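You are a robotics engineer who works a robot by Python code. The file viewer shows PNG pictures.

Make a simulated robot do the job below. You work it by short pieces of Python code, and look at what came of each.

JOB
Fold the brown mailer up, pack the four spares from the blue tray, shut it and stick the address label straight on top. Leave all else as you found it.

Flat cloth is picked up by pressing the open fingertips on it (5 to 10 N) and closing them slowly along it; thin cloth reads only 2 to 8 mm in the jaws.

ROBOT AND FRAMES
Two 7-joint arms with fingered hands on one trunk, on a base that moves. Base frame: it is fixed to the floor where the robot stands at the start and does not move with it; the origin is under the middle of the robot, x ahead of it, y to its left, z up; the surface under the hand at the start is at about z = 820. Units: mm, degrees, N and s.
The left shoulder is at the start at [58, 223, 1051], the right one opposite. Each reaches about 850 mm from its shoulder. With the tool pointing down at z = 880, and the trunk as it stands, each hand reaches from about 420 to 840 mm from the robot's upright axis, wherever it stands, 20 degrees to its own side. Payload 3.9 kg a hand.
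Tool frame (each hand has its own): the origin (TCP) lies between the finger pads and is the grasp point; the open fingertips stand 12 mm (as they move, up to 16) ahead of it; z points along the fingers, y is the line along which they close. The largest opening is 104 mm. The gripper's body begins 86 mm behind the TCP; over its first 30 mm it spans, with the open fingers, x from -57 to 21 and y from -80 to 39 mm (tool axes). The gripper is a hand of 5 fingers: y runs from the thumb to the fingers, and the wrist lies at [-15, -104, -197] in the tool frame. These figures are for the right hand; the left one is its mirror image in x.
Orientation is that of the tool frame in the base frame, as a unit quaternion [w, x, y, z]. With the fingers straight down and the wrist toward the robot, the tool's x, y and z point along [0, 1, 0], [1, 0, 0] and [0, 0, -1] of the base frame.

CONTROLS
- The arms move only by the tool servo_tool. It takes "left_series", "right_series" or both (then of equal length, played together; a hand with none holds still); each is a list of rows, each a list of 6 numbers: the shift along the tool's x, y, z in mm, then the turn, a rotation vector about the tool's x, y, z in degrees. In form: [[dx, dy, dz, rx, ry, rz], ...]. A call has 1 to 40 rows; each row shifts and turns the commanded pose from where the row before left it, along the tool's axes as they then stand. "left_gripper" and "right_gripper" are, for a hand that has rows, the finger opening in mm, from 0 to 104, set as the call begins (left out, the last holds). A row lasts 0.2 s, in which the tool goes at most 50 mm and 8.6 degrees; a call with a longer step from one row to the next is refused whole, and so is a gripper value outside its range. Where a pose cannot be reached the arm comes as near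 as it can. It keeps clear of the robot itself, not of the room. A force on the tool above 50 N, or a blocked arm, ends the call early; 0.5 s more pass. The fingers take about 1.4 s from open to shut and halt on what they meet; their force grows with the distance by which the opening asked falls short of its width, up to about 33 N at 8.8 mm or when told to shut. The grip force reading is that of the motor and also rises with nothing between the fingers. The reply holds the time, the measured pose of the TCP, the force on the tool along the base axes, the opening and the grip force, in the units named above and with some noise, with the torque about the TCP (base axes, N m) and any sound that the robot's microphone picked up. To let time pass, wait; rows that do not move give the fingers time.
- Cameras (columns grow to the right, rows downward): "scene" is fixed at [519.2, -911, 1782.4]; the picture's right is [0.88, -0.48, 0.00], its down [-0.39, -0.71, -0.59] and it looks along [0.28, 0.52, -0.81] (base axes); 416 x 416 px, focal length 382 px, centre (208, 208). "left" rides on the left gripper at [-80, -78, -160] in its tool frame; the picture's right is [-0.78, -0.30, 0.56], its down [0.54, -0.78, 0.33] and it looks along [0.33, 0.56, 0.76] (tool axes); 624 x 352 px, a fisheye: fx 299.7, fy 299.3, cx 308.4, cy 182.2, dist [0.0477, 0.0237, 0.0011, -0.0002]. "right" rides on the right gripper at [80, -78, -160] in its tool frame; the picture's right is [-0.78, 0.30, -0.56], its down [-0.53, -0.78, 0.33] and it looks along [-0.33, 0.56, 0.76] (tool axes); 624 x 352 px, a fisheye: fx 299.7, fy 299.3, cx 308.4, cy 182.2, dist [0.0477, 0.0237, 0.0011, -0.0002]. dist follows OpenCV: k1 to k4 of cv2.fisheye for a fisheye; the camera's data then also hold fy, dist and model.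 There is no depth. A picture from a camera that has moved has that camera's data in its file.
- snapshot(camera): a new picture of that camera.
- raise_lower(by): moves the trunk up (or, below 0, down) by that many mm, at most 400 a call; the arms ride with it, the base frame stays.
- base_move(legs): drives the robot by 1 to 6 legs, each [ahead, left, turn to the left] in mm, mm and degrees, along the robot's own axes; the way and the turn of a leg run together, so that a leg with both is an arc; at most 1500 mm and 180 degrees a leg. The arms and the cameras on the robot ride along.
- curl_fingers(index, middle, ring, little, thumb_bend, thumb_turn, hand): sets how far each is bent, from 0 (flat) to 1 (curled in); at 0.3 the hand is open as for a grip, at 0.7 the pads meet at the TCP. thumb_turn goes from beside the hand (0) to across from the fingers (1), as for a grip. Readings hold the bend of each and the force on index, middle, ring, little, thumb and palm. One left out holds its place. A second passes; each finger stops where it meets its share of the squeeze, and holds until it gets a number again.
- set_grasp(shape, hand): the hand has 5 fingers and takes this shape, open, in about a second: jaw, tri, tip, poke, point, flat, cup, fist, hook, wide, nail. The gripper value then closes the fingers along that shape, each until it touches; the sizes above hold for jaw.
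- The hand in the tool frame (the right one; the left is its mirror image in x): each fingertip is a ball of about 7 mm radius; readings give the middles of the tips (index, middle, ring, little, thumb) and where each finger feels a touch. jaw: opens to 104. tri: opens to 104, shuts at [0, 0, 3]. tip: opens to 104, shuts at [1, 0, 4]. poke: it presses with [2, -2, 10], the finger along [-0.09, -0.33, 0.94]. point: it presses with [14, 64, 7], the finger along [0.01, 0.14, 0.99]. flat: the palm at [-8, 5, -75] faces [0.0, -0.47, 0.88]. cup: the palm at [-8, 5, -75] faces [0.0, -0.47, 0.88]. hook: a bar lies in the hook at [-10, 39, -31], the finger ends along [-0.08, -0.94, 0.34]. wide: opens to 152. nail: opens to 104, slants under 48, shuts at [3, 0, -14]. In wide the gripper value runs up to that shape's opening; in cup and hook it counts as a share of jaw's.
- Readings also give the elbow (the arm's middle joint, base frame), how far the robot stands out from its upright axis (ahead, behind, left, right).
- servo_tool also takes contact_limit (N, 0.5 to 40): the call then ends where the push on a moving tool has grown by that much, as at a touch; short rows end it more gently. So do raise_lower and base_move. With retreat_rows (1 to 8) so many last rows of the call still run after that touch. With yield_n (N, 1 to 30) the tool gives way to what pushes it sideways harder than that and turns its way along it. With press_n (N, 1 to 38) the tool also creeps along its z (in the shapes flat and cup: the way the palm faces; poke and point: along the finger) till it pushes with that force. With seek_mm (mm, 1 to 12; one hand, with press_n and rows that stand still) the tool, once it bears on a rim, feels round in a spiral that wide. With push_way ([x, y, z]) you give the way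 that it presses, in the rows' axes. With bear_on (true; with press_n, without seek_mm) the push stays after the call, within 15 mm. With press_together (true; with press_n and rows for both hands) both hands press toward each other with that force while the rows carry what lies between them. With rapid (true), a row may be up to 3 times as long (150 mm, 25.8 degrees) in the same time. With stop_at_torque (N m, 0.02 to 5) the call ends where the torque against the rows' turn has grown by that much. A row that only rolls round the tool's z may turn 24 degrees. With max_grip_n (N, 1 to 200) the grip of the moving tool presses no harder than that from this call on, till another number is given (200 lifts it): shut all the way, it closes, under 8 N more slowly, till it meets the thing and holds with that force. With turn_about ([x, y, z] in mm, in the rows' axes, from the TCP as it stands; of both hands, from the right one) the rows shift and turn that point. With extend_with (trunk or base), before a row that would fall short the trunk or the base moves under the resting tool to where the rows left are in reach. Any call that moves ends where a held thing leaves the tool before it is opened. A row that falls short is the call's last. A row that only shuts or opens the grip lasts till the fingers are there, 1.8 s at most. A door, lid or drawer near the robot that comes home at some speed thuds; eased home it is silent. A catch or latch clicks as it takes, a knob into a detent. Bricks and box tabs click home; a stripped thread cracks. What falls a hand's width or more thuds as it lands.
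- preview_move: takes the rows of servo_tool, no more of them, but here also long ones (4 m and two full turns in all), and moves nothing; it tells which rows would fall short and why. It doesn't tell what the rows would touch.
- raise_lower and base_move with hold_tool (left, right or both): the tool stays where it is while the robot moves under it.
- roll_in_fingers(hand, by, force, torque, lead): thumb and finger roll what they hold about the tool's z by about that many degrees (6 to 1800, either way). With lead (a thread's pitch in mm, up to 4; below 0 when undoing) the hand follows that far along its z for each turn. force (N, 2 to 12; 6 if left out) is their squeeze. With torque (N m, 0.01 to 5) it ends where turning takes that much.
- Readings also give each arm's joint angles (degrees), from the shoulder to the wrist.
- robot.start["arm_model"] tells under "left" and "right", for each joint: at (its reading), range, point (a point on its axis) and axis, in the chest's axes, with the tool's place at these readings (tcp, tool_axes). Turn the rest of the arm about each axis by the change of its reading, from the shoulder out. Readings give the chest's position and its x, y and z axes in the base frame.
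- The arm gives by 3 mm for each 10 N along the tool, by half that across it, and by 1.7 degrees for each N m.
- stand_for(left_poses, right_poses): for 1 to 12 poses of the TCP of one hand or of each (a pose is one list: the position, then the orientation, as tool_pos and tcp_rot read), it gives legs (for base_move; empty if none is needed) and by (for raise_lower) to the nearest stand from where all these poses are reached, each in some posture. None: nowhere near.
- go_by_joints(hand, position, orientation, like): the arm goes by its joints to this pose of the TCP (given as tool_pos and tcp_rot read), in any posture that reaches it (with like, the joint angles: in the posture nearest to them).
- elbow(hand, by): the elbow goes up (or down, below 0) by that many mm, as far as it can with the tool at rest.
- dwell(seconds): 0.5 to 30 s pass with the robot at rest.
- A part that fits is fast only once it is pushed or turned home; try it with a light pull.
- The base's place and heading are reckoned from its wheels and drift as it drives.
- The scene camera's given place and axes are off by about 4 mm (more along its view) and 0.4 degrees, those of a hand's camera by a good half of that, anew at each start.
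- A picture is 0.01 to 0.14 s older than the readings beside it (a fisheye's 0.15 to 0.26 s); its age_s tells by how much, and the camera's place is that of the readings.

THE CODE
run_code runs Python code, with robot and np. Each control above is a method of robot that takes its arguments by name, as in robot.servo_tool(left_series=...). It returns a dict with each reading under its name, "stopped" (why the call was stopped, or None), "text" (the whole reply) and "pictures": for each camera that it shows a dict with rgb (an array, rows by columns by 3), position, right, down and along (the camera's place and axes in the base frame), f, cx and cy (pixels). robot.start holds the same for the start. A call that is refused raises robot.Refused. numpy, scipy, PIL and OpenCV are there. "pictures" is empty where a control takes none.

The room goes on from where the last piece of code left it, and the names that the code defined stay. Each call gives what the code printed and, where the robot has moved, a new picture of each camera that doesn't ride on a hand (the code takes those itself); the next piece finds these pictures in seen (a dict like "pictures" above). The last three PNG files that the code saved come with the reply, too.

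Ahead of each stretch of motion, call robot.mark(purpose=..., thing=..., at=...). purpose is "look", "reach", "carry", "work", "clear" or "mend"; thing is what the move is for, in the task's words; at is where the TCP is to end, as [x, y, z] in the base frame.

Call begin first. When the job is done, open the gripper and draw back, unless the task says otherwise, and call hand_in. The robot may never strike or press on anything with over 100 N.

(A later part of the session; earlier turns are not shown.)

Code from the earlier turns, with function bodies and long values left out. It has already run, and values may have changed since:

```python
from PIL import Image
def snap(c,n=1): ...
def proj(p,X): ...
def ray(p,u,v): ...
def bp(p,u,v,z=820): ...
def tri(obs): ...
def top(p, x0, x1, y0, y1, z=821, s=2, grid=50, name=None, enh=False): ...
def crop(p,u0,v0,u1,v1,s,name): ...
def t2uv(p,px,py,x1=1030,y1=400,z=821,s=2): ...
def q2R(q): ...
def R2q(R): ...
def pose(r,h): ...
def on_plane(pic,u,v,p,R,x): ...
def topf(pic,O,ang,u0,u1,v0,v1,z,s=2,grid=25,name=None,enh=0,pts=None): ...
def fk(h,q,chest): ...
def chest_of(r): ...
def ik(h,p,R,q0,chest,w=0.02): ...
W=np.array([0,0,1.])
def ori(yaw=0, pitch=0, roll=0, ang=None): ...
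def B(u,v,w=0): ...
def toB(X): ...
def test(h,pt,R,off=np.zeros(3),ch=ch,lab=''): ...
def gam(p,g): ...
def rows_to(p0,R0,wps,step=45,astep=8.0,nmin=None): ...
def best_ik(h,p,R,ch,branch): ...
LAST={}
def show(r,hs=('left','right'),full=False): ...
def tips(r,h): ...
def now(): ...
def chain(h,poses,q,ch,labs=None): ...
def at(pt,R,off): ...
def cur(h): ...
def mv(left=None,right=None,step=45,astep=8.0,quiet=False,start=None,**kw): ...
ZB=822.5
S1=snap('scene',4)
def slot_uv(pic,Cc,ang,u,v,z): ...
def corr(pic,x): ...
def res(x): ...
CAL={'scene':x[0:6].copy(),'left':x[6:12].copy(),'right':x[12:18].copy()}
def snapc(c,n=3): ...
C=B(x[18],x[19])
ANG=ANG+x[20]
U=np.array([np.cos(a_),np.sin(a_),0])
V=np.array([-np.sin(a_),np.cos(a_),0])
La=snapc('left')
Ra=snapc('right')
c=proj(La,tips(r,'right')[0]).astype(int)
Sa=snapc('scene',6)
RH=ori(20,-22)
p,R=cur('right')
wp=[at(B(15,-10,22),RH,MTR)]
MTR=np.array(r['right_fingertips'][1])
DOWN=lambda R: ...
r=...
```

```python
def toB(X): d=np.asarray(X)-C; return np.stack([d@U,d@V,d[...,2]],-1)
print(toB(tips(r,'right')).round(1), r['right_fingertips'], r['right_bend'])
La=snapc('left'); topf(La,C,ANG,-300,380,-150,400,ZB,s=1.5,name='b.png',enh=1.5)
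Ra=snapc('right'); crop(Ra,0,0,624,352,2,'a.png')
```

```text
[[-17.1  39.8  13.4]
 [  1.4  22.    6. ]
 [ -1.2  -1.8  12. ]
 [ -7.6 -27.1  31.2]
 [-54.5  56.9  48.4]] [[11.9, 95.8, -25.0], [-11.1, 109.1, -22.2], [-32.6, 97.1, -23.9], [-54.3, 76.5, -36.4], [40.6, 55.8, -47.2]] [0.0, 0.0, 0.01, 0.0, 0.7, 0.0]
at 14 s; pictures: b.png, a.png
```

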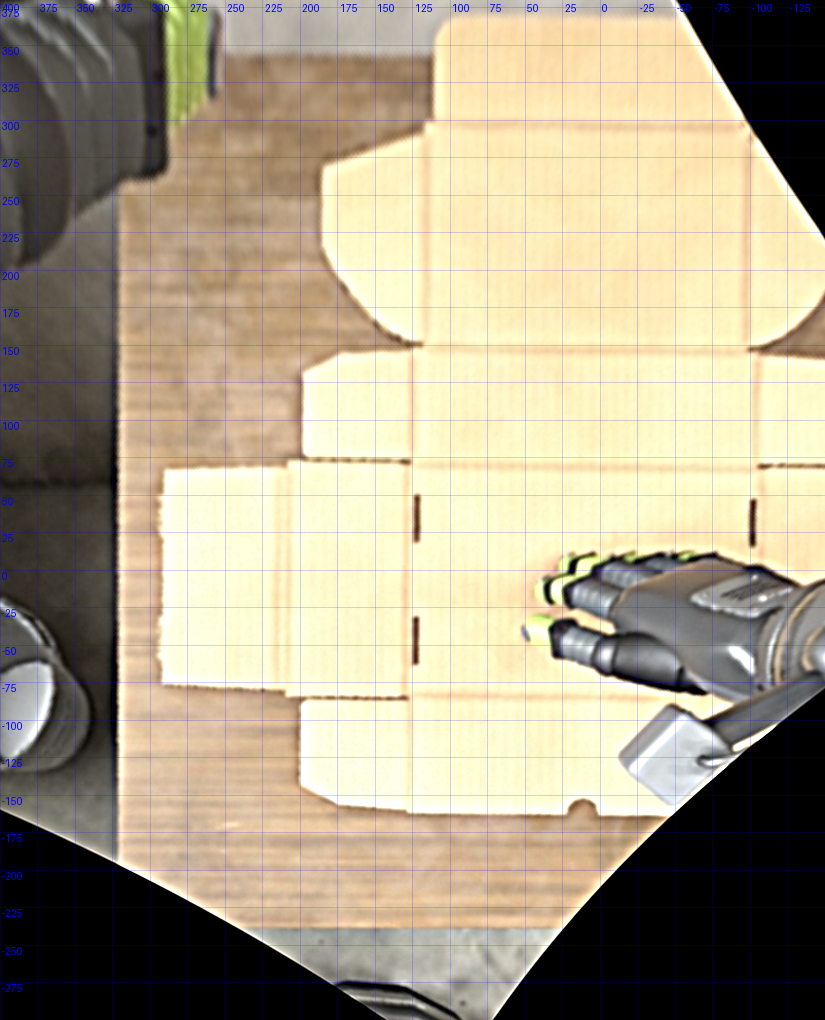

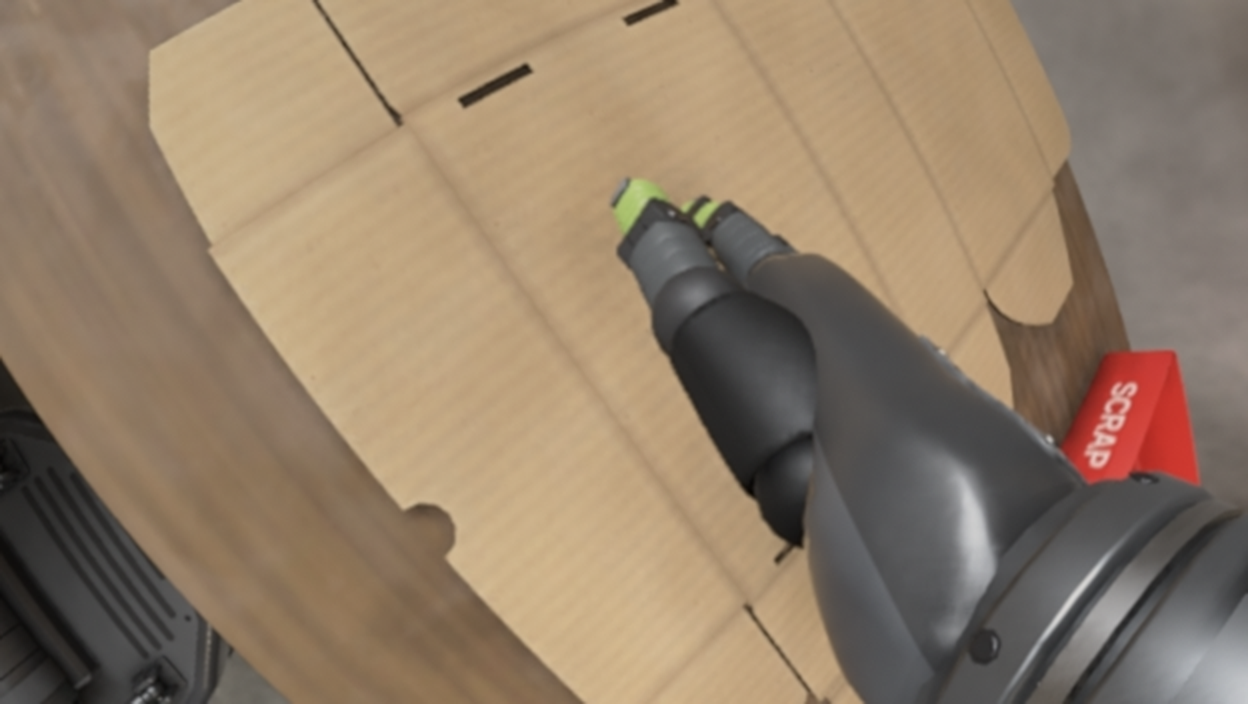

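```python
p,R=cur('right'); MTR=np.array([-11.1,109.1,-22.2])
r=mv(right=[(p-113*U+125*V,R,8)],press_n=7,push_way=DOWN(R),bear_on=True)
print(toB(tips(r,'right')).round(1))
def slot_fit(pics,du,dv,da=0,keys=('LF','LB','RF','RB')):
    a=np.radians(ANG+da); Cc=B(du,dv); A=[];Bm=[]
    for pic,ks in pics:
        for k in ks:
            u=40.8*(1 if k[1]=='B' else -1); v=112.1*(1 if k[0]=='L' else -1)
            uv,X=slot_uv(pic,Cc,ANG+da,u,v,ZB); A.append([u,v]); Bm.append(toB(X)[:2])
    A=np.array(A);Bm=np.array(Bm); Am=A-A.mean(0); Bc=Bm-Bm.mean(0)
    th=np.arctan2((Am[:,0]*Bc[:,1]-Am[:,1]*Bc[:,0]).sum(),(Am*Bc).sum()); M=np.array([[np.cos(th),-np.sin(th)],[np.sin(th),np.cos(th)]])
    t=Bm.mean(0)-M@A.mean(0); print('fit',t.round(1),round(np.degrees(th),2),'res',(Bm-(A@M.T+t)).round(1).tolist()); return t[0],t[1],np.degrees(th)
La=snapc('left'); topf(La,C,ANG,-330,300,-170,450,ZB,s=1.8,name='b.png',enh=1.5)
Ra=snapc('right'); crop(Ra,0,0,624,352,2,'a.png')
```

```text
t 16.1 stopped: None
  right pos [512.9 169.7 847.2] B [-220.2  118.7   24.7] F [2.1, -1.5, 6.7] T [0.16, -0.66, -0.24] w 96.0 ff [0.1, 6.0, 0.0, 0.0, 0.0, 0.0] q [89, 9, -74, 92, -114, 95, -127] elb [425.8, -141.0, 998.3]
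  extra {'right_still pressing with': 7, 'right_touch': [None, [-10.4, 107.5, -16.4], None, None, None], "right joints allow a turn about the tool's z of": [90.0, -30.0]}
   err right [-1.5 -1.5  0. ] 0.4
[[-131.6  163.3   14. ]
 [-115.8  146.     5. ]
 [-115.7  121.7   12.6]
 [-122.3   96.3   31.7]
 [-169.1  180.3   48.9]]
at 16 s; pictures: scene, b.png, a.png
```

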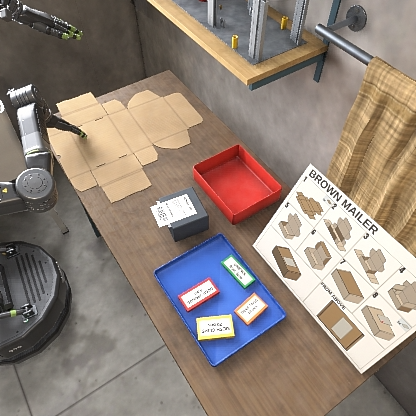

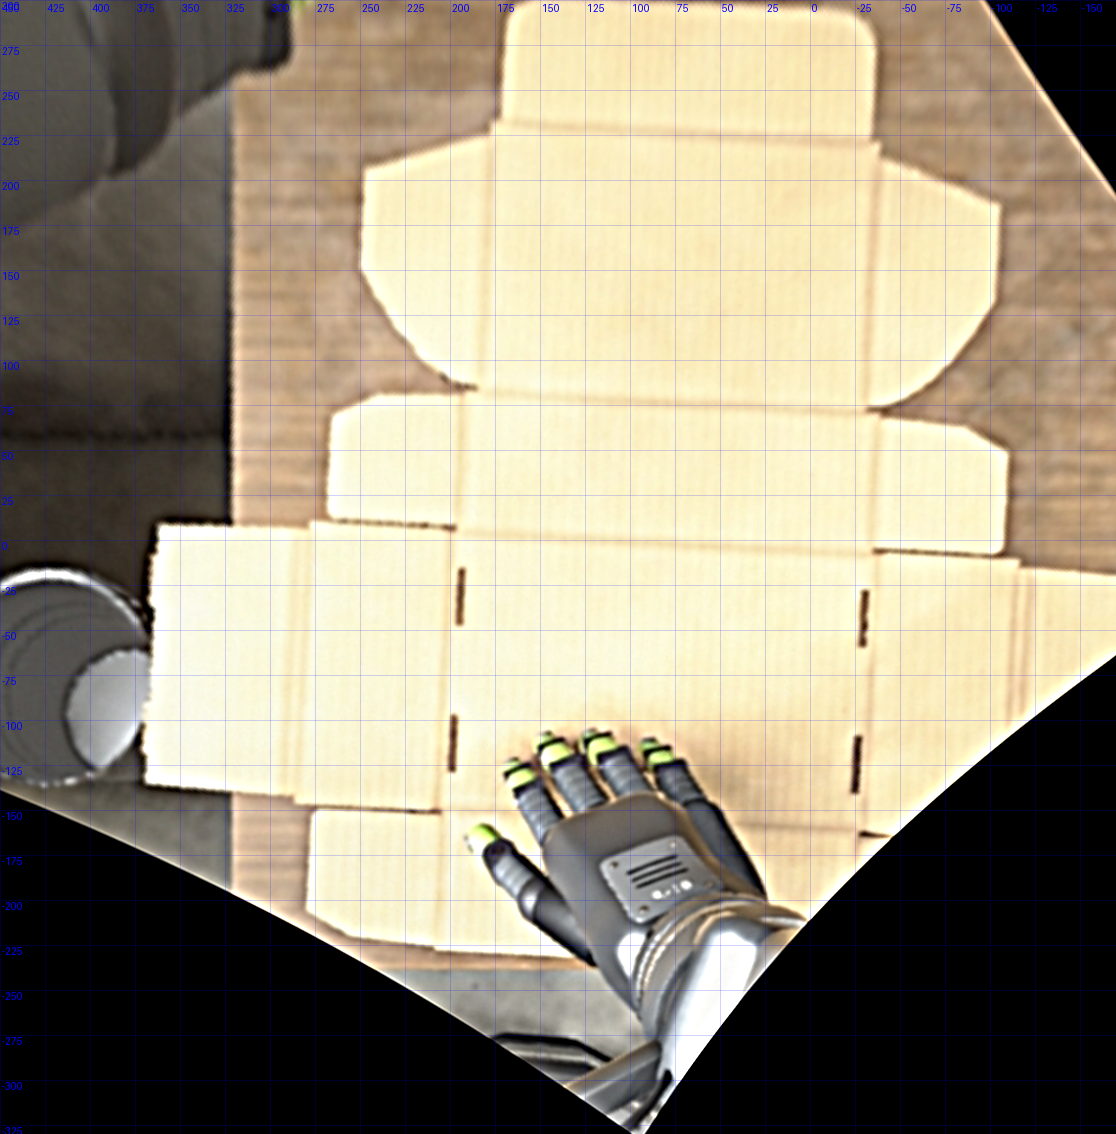

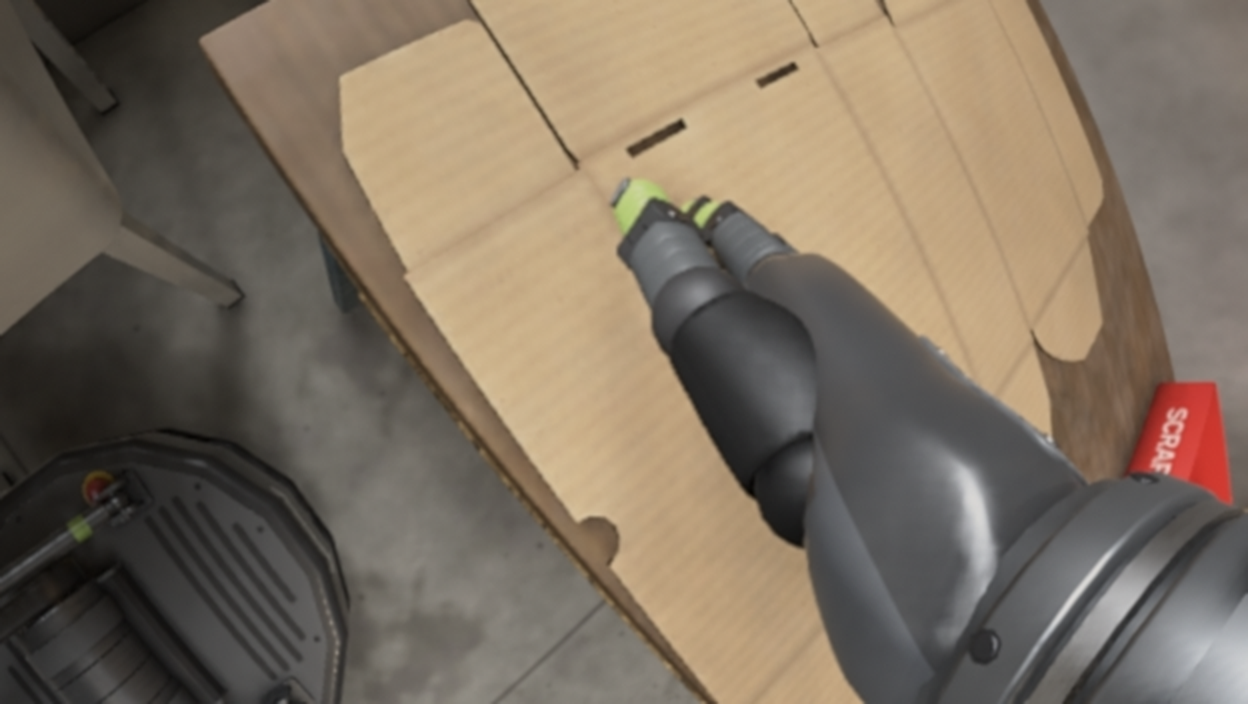

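```python
BOX=slot_fit([(La,('LF','LB','RF','RB'))],-78,85,-3)
def X(u,v,w=0,box=None):
    du,dv,da=box or BOX; a=np.radians(da)
    return B(du+u*np.cos(a)-v*np.sin(a),dv+u*np.sin(a)+v*np.cos(a),w)
def toX(P,box=None):
    du,dv,da=box or BOX; a=np.radians(da); b=toB(P); u=b[...,0]-du; v=b[...,1]-dv
    return np.stack([u*np.cos(a)+v*np.sin(a),-u*np.sin(a)+v*np.cos(a),b[...,2]],-1)
p,R=cur('right'); t0=p+R@MTR
robot.mark(purpose='mend',thing='hold on the brown mailer, farther back',at=list(at(X(55,-65,6),RH,MTR)[0].round()))
r=mv(right=[at(X(-32,48,22),RH,MTR),at(X(48,-57,22),RH,MTR),at(X(55,-65,4),RH,MTR)])
print(toX(tips(r,'right')[1]))
p,R=cur('right')
robot.mark(purpose='carry',thing='flat brown mailer, slid to the table edge',at=list((p-45*U+60*V).round()))
r=mv(right=[(p-1.5*W,R,3),(p-1.5*W-45*U+60*V,R,6)],press_n=14,push_way=DOWN(R),bear_on=True)
print(toB(tips(r,'right')[1]))
La=snapc('left'); topf(La,C,ANG,-330,300,-170,450,ZB,s=1.8,name='b.png',enh=1.5)
```

```text
fit [-78.2  84.5] -3.01 res [[-0.5, 0.1], [0.6, 0.2], [0.0, -0.3], [-0.1, -0.1]]
t 17.6 stopped: None
  right pos [610.4  50.8 848. ] B [-133.6   -8.4   25.5] F [-4.6, -1.1, 8.4] T [0.35, -0.83, 0.07] w 96.0 ff [0.0, 9.0, 0.0, 0.0, 0.0, 0.0] q [92, 21, -74, 79, -107, 88, -151] elb [411.5, -209.3, 1015.0]
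  extra {'right_touch': [None, [-7.8, 108.5, -16.7], None, None, None], "right joints allow a turn about the tool's z of": [100.0, -10.0]}
   err right [-0.3  1.9  1.2] 0.8
[ 51.41261015 -58.9197286    4.59892369]
t 20.0 stopped: None
  right pos [567.  106.2 841.6] B [-171.9   50.6   19.1] F [5.0, -5.0, 14.0] T [0.38, -1.62, -0.61] w 96.0 ff [0.0, 14.5, 0.0, 0.0, 0.0, 0.1] q [91, 18, -76, 88, -111, 89, -137] elb [416.2, -190.1, 1012.3]
  extra {'right_still pressing with': 14, 'right_touch': [None, [-14.3, 110.8, -19.7], None, None, None], "right joints allow a turn about the tool's z of": [100.0, -20.0]}
   err right [ 6.7 -0.4 -4.9] 2.4
[-61.74627453  73.77537204   3.34708835]
at 20 s; pictures: scene, b.png
```

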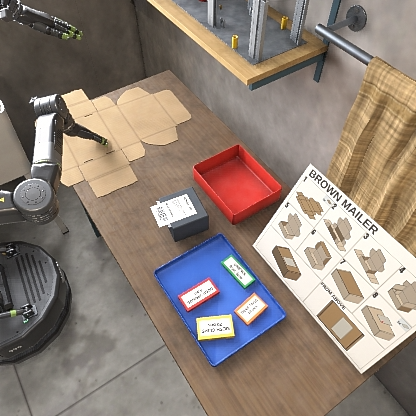

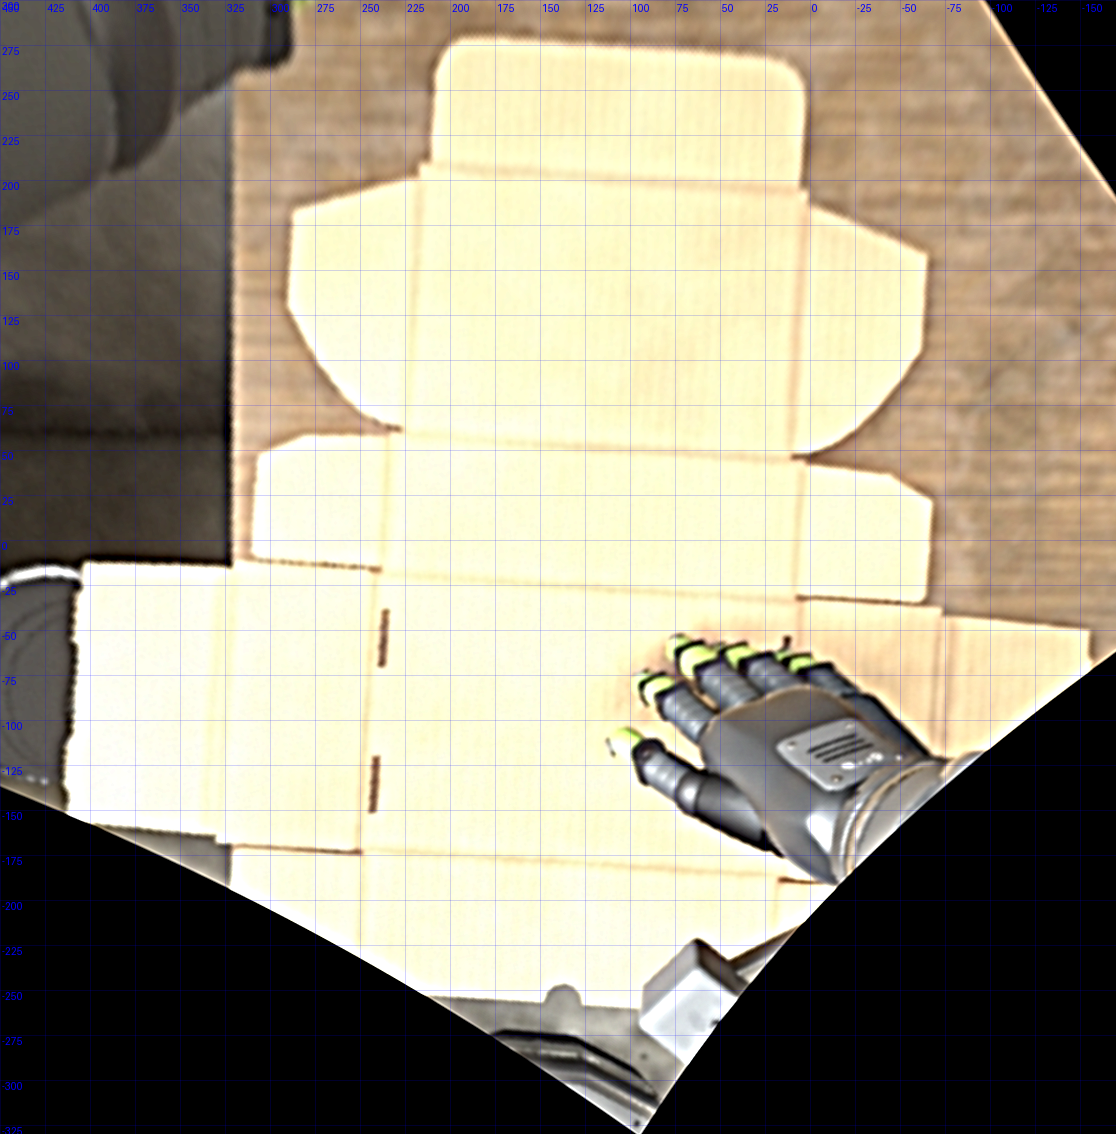

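```python
BOX=slot_fit([(La,('LF','LB'))],-102,127,-3.7)
p,R=cur('right'); tgt=p-92*U+112*V
print(robot.preview_move(right_series=rows_to(p,R,[(tgt,R)]))['text'][:100])
robot.mark(purpose='carry',thing='flat brown mailer, slid to the table corner',at=list(tgt.round()))
r=mv(right=[(tgt,R,10)],press_n=14,push_way=DOWN(R),bear_on=True)
print(toB(tips(r,'right')[1]))
La=snapc('left'); topf(La,C,ANG,-360,250,-100,550,ZB,s=1.8,name='b.png',enh=1.5)
Ra=snapc('right'); crop(Ra,0,0,624,352,2,'a.png')
Sa=snapc('scene',4); crop(Sa,0,20,250,250,5,'c.png')
```

```text
fit [-102.6  127.8] -3.6 res [[0.6, -0.0], [-0.6, 0.0]]
every row is in reach
right fingertips at the last pose, as now bent (base frame): [[539.0, 261.0, 8
t 22.6 stopped: None
  right pos [462.3 206.  846.7] B [-267.3  159.3   24.2] F [4.7, -4.4, 12.6] T [0.29, -1.41, -0.7] w 96.0 ff [0.0, 12.9, 0.1, 0.0, 0.0, 0.0] q [92, 5, -79, 98, -112, 95, -115] elb [427.4, -114.0, 1010.5]
  extra {'right_still pressing with': 14, 'right_touch': [None, [-12.7, 107.2, -14.8], None, None, None], "right joints allow a turn about the tool's z of": [80.0, -40.0]}
   err right [-3.2 -3.6  5.1] 0.5
[-163.38705955  180.40377169    5.01080314]
at 23 s; pictures: scene, b.png, a.png, c.png
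```

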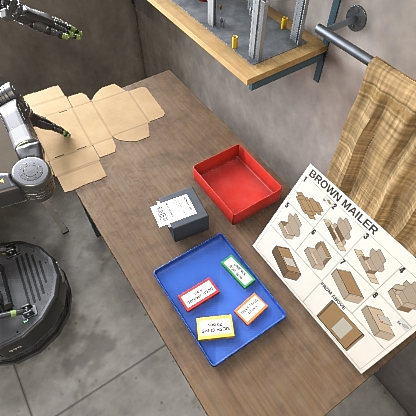

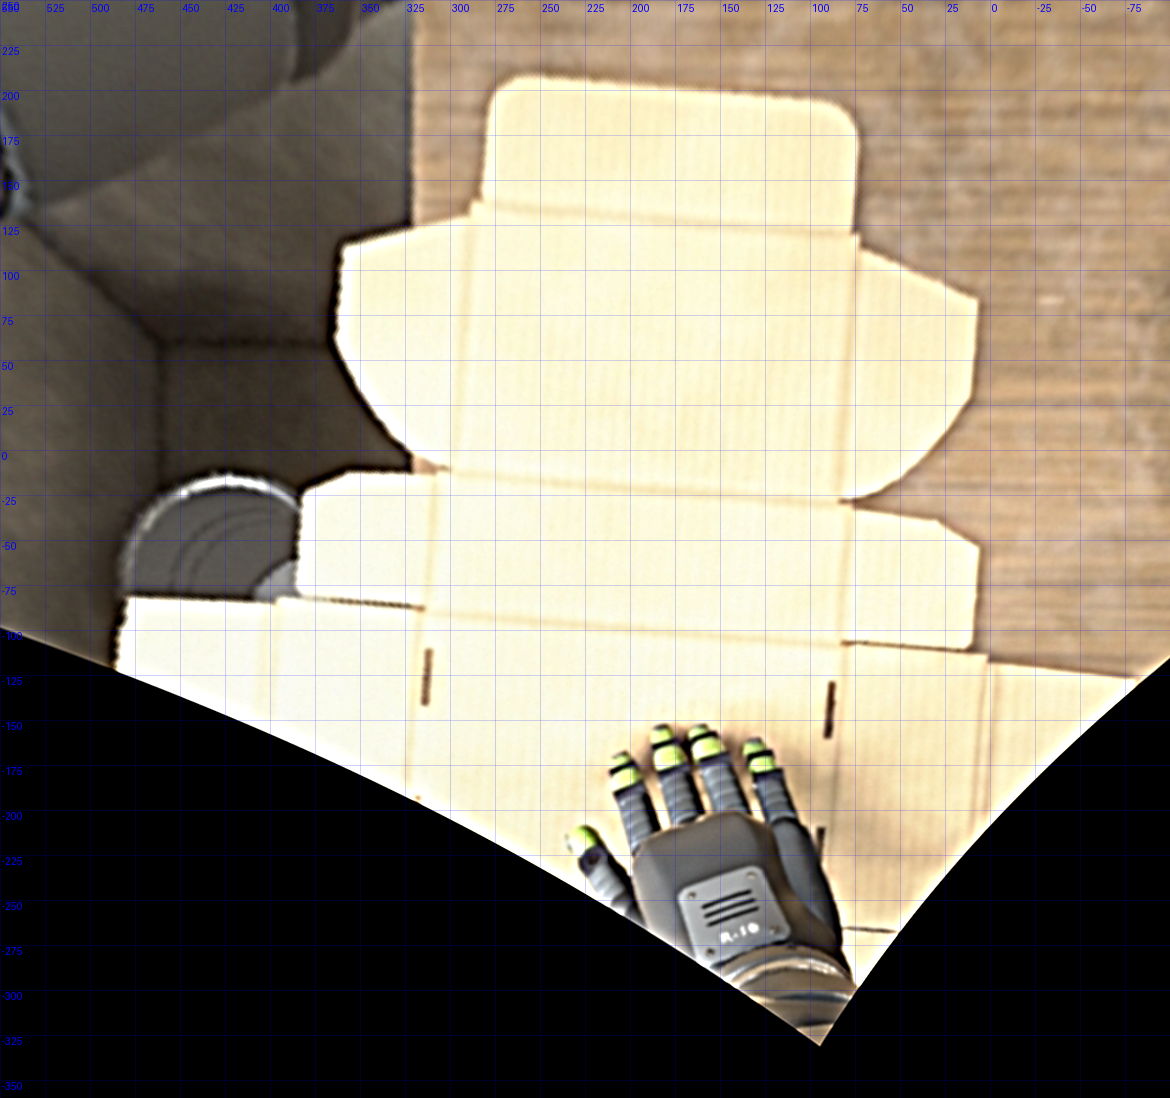

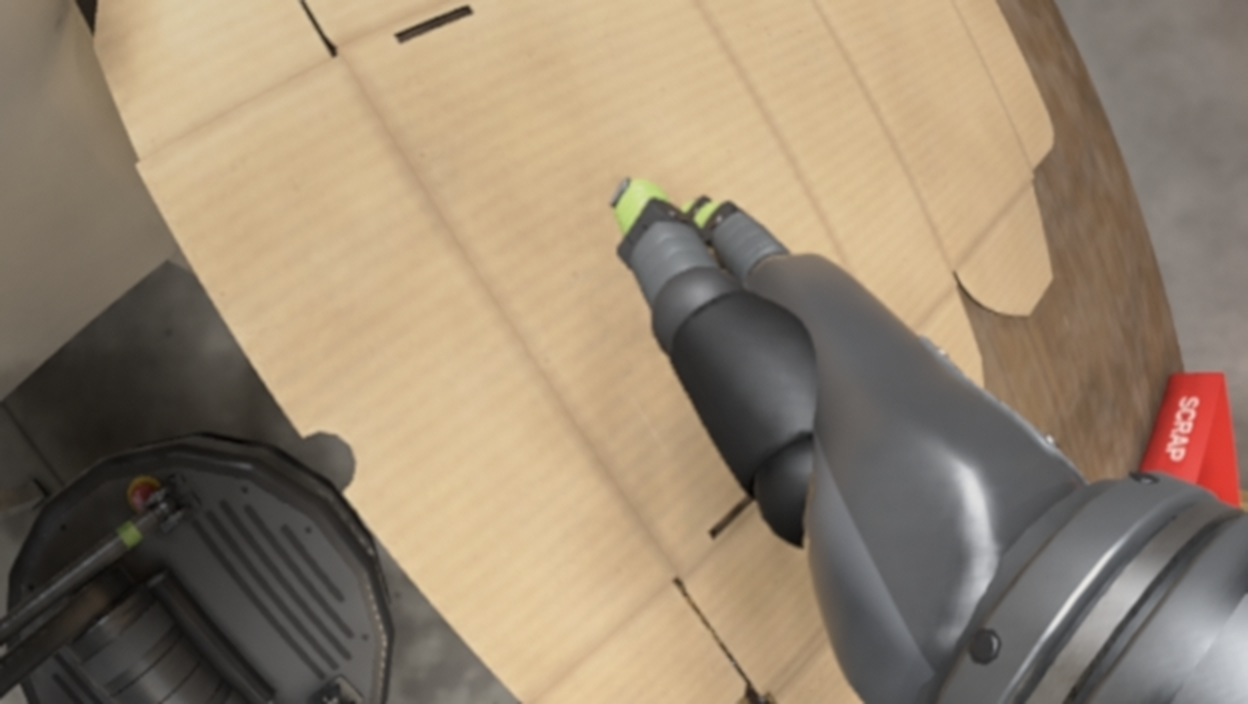

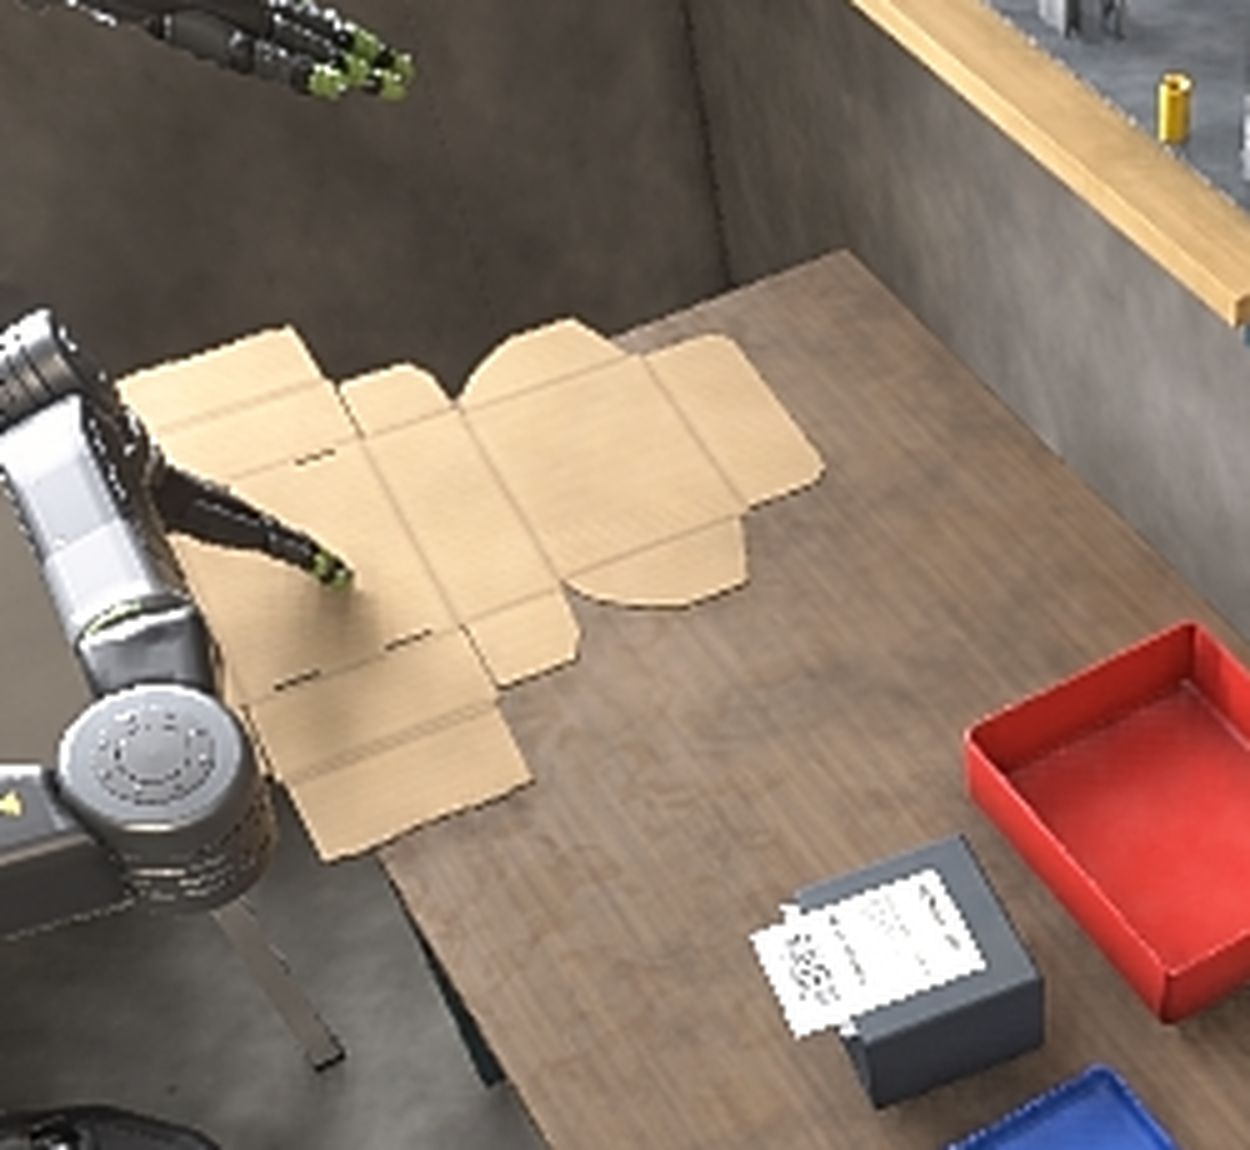

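```python
BOX=slot_fit([(La,('LB','RB')),(Sa,('LB','RB','RF')),(Ra,('LF',))],-176,204,-4.6)
for z in (500,600,650,700,750): print(z,bp(Ra,170/2,263/2,z).round())
FLT=np.array([[-11.9,95.8,-25.0],[11.1,109.1,-22.2],[32.6,97.1,-23.9],[54.3,76.5,-36.4],[-40.6,55.8,-47.2]])
print(LAST['r']['left_fingertips'])
def orx(yaw=0,pitch=0,roll=0): return ori(yaw+BOX[2],pitch,roll)
def Xd(u,v,w): return X(u,v,w)-X(0,0,0)
def fold_pose(R,tipsT,hinge,e0,n0,th,r,along,s,ref=None,gap=0,rad=7):
    # panel turned th deg from e0 toward n0 about hinge; the leading tip touches its outer face at radius r; ref tip at s along the crease
    t=np.radians(th); e=Xd(*(np.cos(t)*np.array(e0)+np.sin(t)*np.array(n0))); n=Xd(*(np.cos(t)*np.array(n0)-np.sin(t)*np.array(e0))); a=Xd(*along)
    Tw=np.asarray(tipsT)@R.T; i=int(np.argmax(Tw@n)); j=i if ref is None else ref
    return X(*hinge)+e*(r-Tw[j]@e)+n*(-(rad+1+gap)-Tw[i]@n)+a*(s-Tw[j]@a),R
def front(th,R,r=58,gap=0): return fold_pose(R,FLT[:4],(-77,0,-1),(-1,0,0),(0,0,1),th,r,(0,1,0),70,ref=2,gap=gap)
Rf=orx(-50,33)
p,R=cur('left'); chn=chest_of(LAST['r']); qL=np.array(LAST['r']['left_joint angles'])
wpF=[at(X(-60,250,190),orx(-30,12),FLT[1]),at(X(-185,200,50),orx(-52,28),FLT[1]),at(X(-190,120,-15),Rf,FLT[1]),front(0,Rf,gap=12)]+[front(t,Rf) for t in (0,20,40,60,80,100)]
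q=chain('left',wpF,qL,chn)
print(robot.preview_move(left_series=rows_to(p,R,wpF))['text'])
```

```text
fit [-175.1  204.9] -6.34 res [[-4.8, 1.4], [0.8, 0.2], [-5.2, -2.2], [-4.6, -1.0], [4.2, -5.8], [9.5, 7.5]]
500 [342. 439. 500.]
600 [356. 408. 600.]
650 [363. 392. 650.]
700 [371. 376. 700.]
750 [378. 360. 750.]
[[-11.0, 93.0, -20.5], [10.7, 106.5, -18.8], [32.2, 98.5, -23.4], [55.2, 75.3, -37.0], [-40.5, 56.9, -46.2]]
0 [403. 554. 968.] [  27   49   47  117   86 -115  -16] 0.0 0.0 elb [175. 597. 862.] wr [ 288.  641. 1139.]
1 [309. 526. 802.] [  -1   23   65  113  101 -115  -59] 0.0 0.0 elb [ 55. 483. 760.] wr [211. 683. 927.]
2 [304. 439. 729.] [  -7    3   59  120   92 -109  -71] 0.0 0.0 elb [ 21. 373. 736.] wr [194. 600. 838.]
3 [348. 366. 723.] [  -4   -6   48  127   80 -104  -70] 0.0 0.0 elb [ 39. 322. 731.] wr [238. 527. 832.]
4 [348. 366. 735.] [  -3   -5   48  128   81 -104  -67] 0.0 0.0 elb [ 42. 326. 730.] wr [238. 527. 844.]
5 [349. 366. 759.] [  -2   -4   49  132   83 -105  -62] 0.0 0.0 elb [ 49. 335. 729.] wr [238. 527. 868.]
6 [357. 365. 780.] [   1   -2   48  133   83 -106  -57] 0.0 0.0 elb [ 64. 347. 727.] wr [246. 527. 888.]
7 [370. 365. 794.] [   4    0   47  133   83 -106  -53] 0.0 0.0 elb [ 82. 357. 725.] wr [260. 527. 903.]
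8 [388. 365. 804.] [   7    2   45  132   81 -106  -50] 0.0 0.0 elb [101. 366. 725.] wr [277. 526. 913.]
9 [407. 364. 807.] [  10    3   42  130   79 -105  -50] 0.0 0.0 elb [118. 371. 726.] wr [297. 526. 916.]
every row is in reach
left fingertips at the last pose, as now bent (base frame): [[439.0, 305.0, 877.0], [463.0, 310.0, 883.0], [474.0, 330.0, 882.0], [476.0, 365.0, 882.0], [388.0, 322.0, 880.0]]
at 23 s; pictures: scene
```

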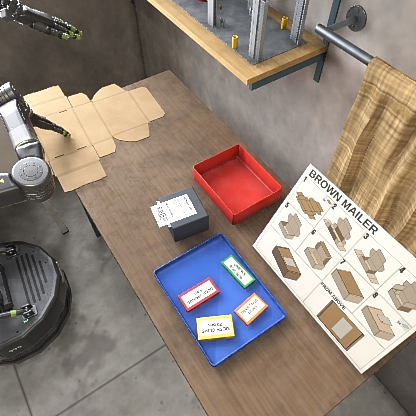

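```python
BOX=(-176,204.2,-4.67)
def topx(pic,name,u0=-200,u1=200,v0=-300,v1=300,w=0,s=2,enh=1): return topf(pic,X(0,0),ANG+BOX[2],u0,u1,v0,v1,ZB+w,s=s,name=name,enh=enh)
topx(Ra,'a.png'); topx(Sa,'b.png')
I=Image.new('RGB',(1400,900)); I.paste(crop(gam(S1,.7),0,40,100,190,6,'t.png'),(0,0)); I.paste(crop(gam(Ra,.6),0,0,200,225,4,'t.png'),(600,0)); I.save('c.png')
import os; os.remove('t.png')
```

```text
at 23 s; pictures: a.png, b.png, c.png
```

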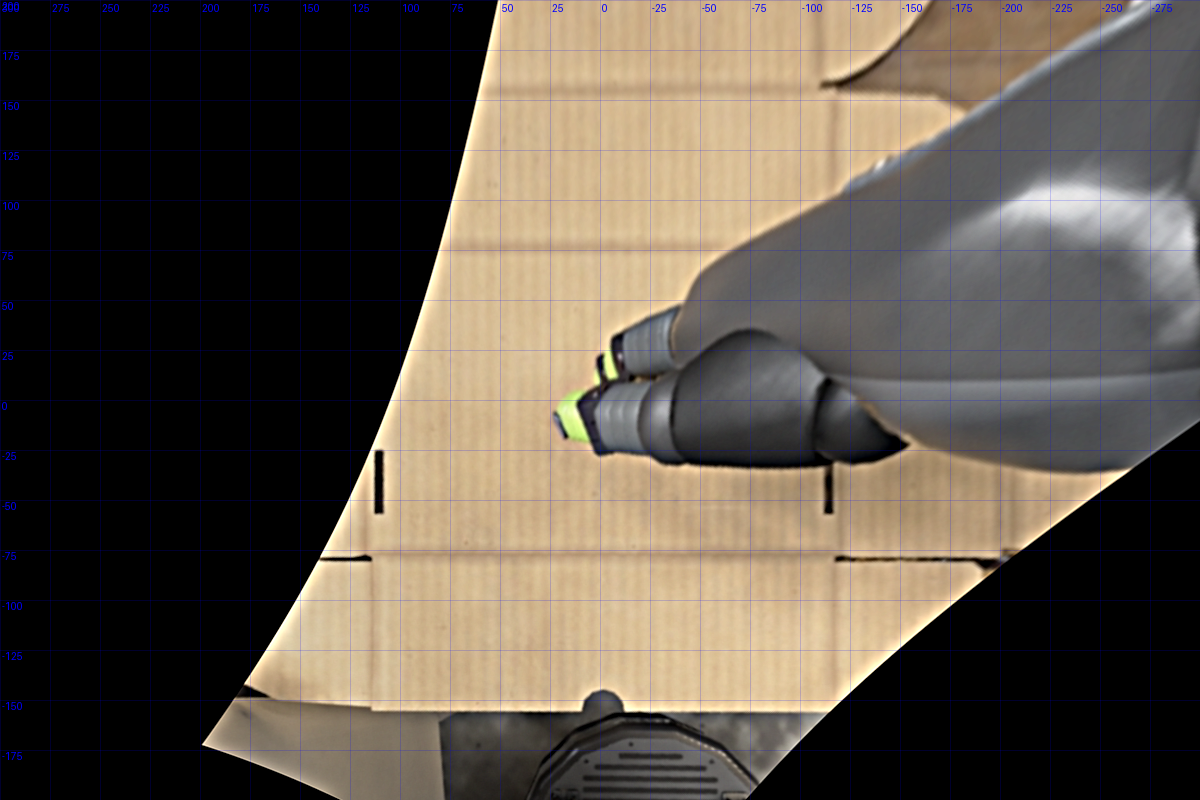

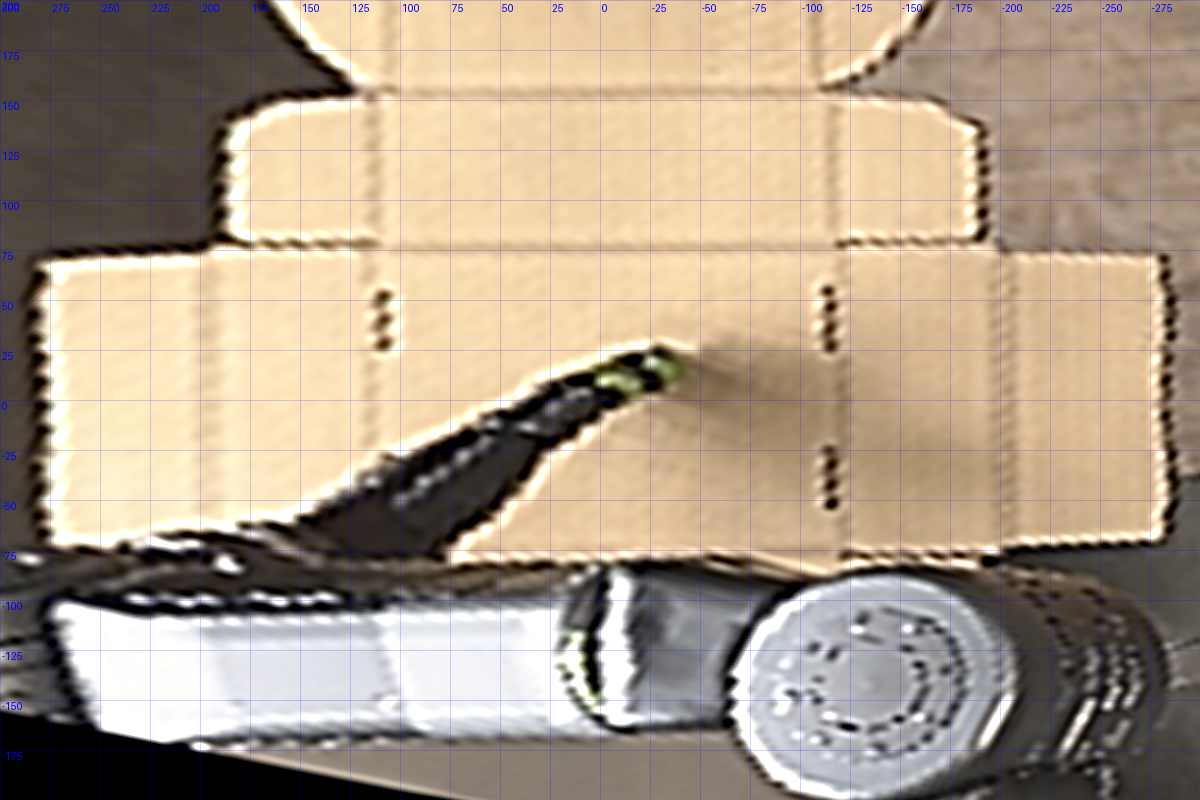

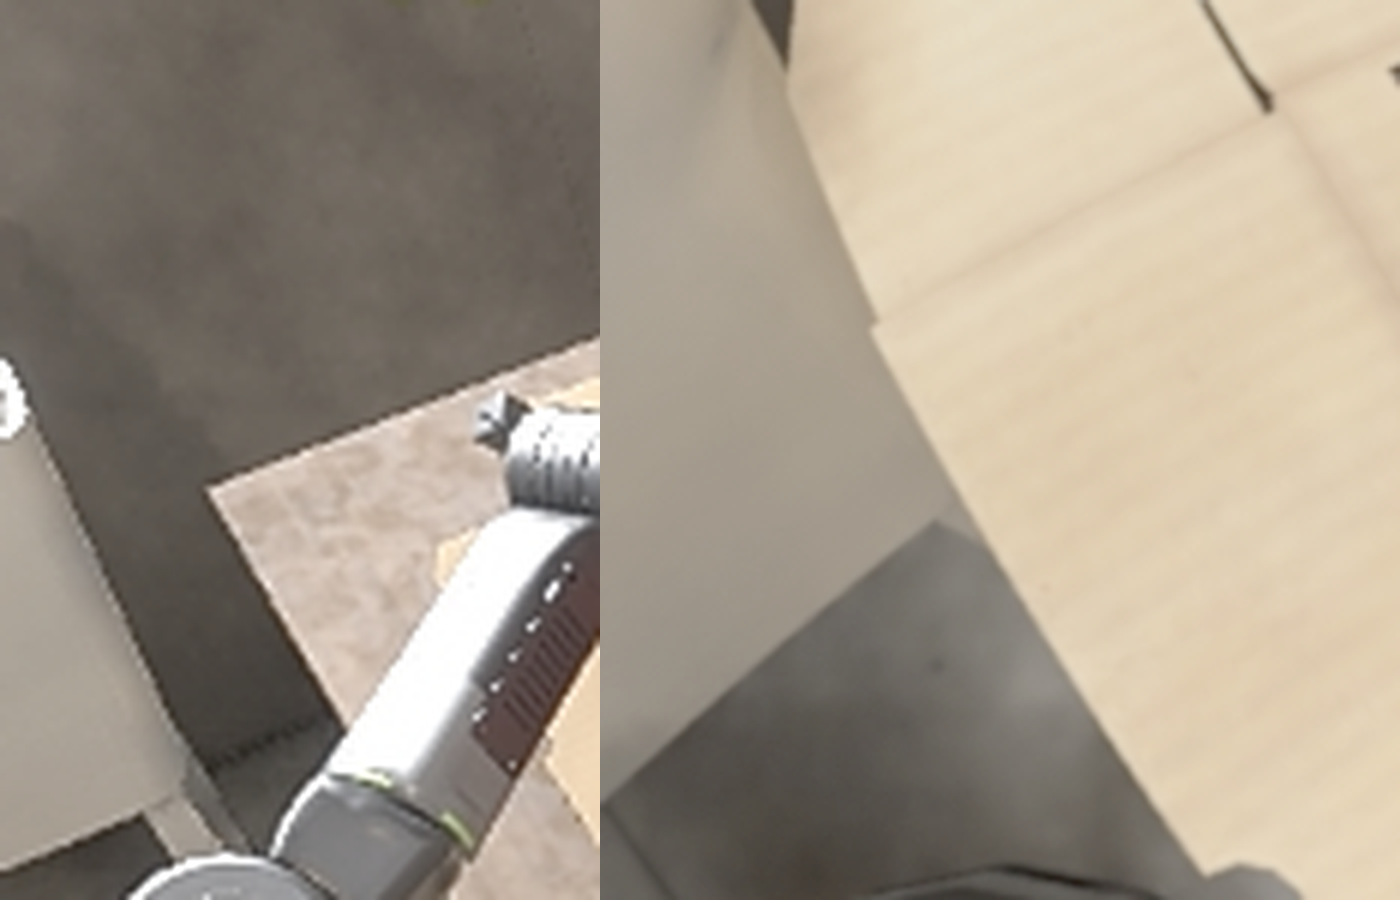

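```python
p,R=cur('right'); tR=p+R@MTR; print(toX(tR))
RH2=orx(3,-29)
wr=[at(tR-1.0*W,RH2,MTR)+(10,)]
print(robot.preview_move(right_series=rows_to(p,R,wr))['text'][:300])
q=chain('right',[w[:2] for w in wr],np.array(LAST['r']['right_joint angles']),chn)
for t in ([40.6,55.8,-47.2],[30,20,-65],[10,-20,-85],[80,-78,-160],[-15,-104,-197]): print(toX(wr[0][0]+RH2@np.array(t)).round())
```

```text
[ 17.93997965 -18.66885197   6.83906544]
every row is in reach
right fingertips at the last pose, as now bent (base frame): [[548.0, 267.0, 826.0], [555.0, 242.0, 815.0], [552.0, 222.0, 825.0], [542.0, 199.0, 846.0], [523.0, 294.0, 866.0]]
0 [461. 245. 862.] [  93   -4  -76   83 -107  102  -99] 0.0 0.0 elb [ 424.  -62. 1018.] wr [ 466.  230. 1085.]
[-19.  31.  54.]
[-41.  19.  86.]
[-66.  -2. 123.]
[-84.  67. 217.]
[-83. -28. 262.]
at 23 s; pictures: scene
```

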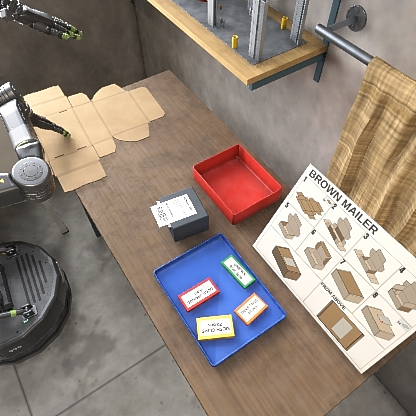

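```python
Rf=orx(-50,33)
robot.mark(purpose='reach',thing='front wall of the brown mailer',at=list(front(0,Rf,gap=12)[0].round()))
wl=[at(X(-50,240,200),orx(-25,12),FLT[1]),at(X(-180,190,50),orx(-48,28),FLT[1])]
wr=[at(tR+0.5*W,RH2,MTR)+(12,)]
r=mv(left=wl,right=wr)
print(toX(tips(r,'right')[1]),toX(tips(r,'left')).round())
La=snapc('left'); crop(La,0,0,624,352,2,'a.png')
```

```text
t 26.7 stopped: None
  left pos [300.7 503.8 803.2] B [-402.   470.2  -19.3] F [0.1, -0.1, 0.0] T [0.01, 0.01, 0.01] w 0.1 ff [0.0, 0.0, 0.1, 0.0, 0.0, 0.0] q [109, 132, -118, 121, 142, -52, -89] elb [-99.3, 594.6, 1006.1]
  right pos [458.2 246.8 863.3] B [-267.8  200.3   40.8] F [2.7, 0.3, 10.9] T [-0.01, -1.29, 0.05] w 96.0 ff [0.0, 11.5, 0.0, 0.0, 0.0, 0.1] q [101, -3, -85, 83, -96, 94, -99] elb [427.3, -67.4, 1058.2]
  extra {'right_touch': [None, [-10.2, 109.9, -16.1], None, None, None], "left joints allow a turn about the tool's z of": [150.0, -60.0], "right joints allow a turn about the tool's z of": [50.0, -60.0]}
   err left [-1.1  0.3  1.5] 0.3
   err right [-2.5  1.7 -0. ] 1.7
[ 10.12196789 -13.65174534   4.92839967] [[-206.  185.   43.]
 [-182.  191.   48.]
 [-172.  212.   48.]
 [-173.  248.   49.]
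 [-258.  199.   48.]]
at 27 s; pictures: scene, a.png
```

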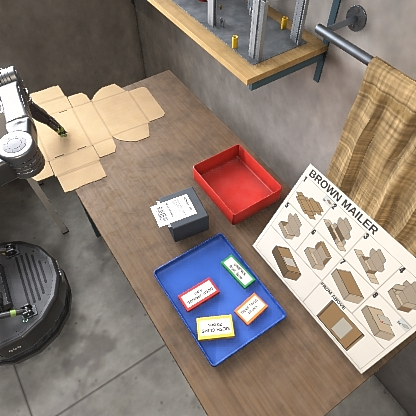

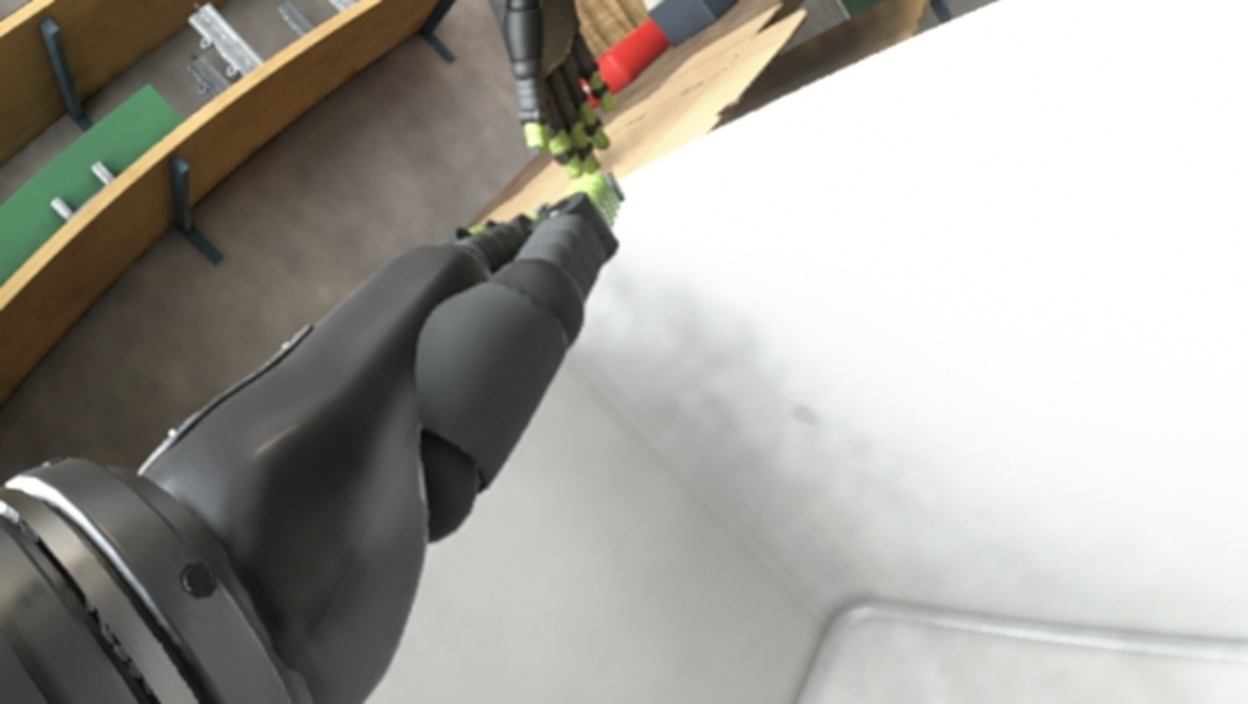

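```python
Ra=snapc('right'); crop(Ra,0,0,624,352,2,'a.png')
Sa=snapc('scene',4); crop(gam(Sa,.7),0,40,150,210,7,'b.png')
print(La['position'],Ra['position'])
for z in (820,840,860,880):
    print(z,[bp(La,u/2,v/2,z).round().tolist() for u,v in [(998,2),(850,60),(715,128),(620,177)]], bp(corr(S1,CAL['scene']),4,107,z).round())
print(tips(r,'left').round())
```

```text
[148.78350834 555.96336226 905.49351419] [ 462.33660412  327.84028502 1038.95726764]
820 [[220.0, 264.0, 820.0], [304.0, 260.0, 820.0], [400.0, 274.0, 820.0], [497.0, 281.0, 820.0]] [397. 502. 820.]
840 [[203.0, 333.0, 840.0], [268.0, 330.0, 840.0], [341.0, 340.0, 840.0], [416.0, 345.0, 840.0]] [400. 472. 840.]
860 [[187.0, 401.0, 860.0], [231.0, 399.0, 860.0], [283.0, 406.0, 860.0], [334.0, 410.0, 860.0]] [402. 443. 860.]
880 [[170.0, 469.0, 880.0], [195.0, 468.0, 880.0], [224.0, 472.0, 880.0], [253.0, 474.0, 880.0]] [405. 414. 880.]
[[342. 443. 866.]
 [366. 448. 870.]
 [376. 470. 870.]
 [374. 505. 871.]
 [290. 456. 871.]]
at 27 s; pictures: a.png, b.png
```

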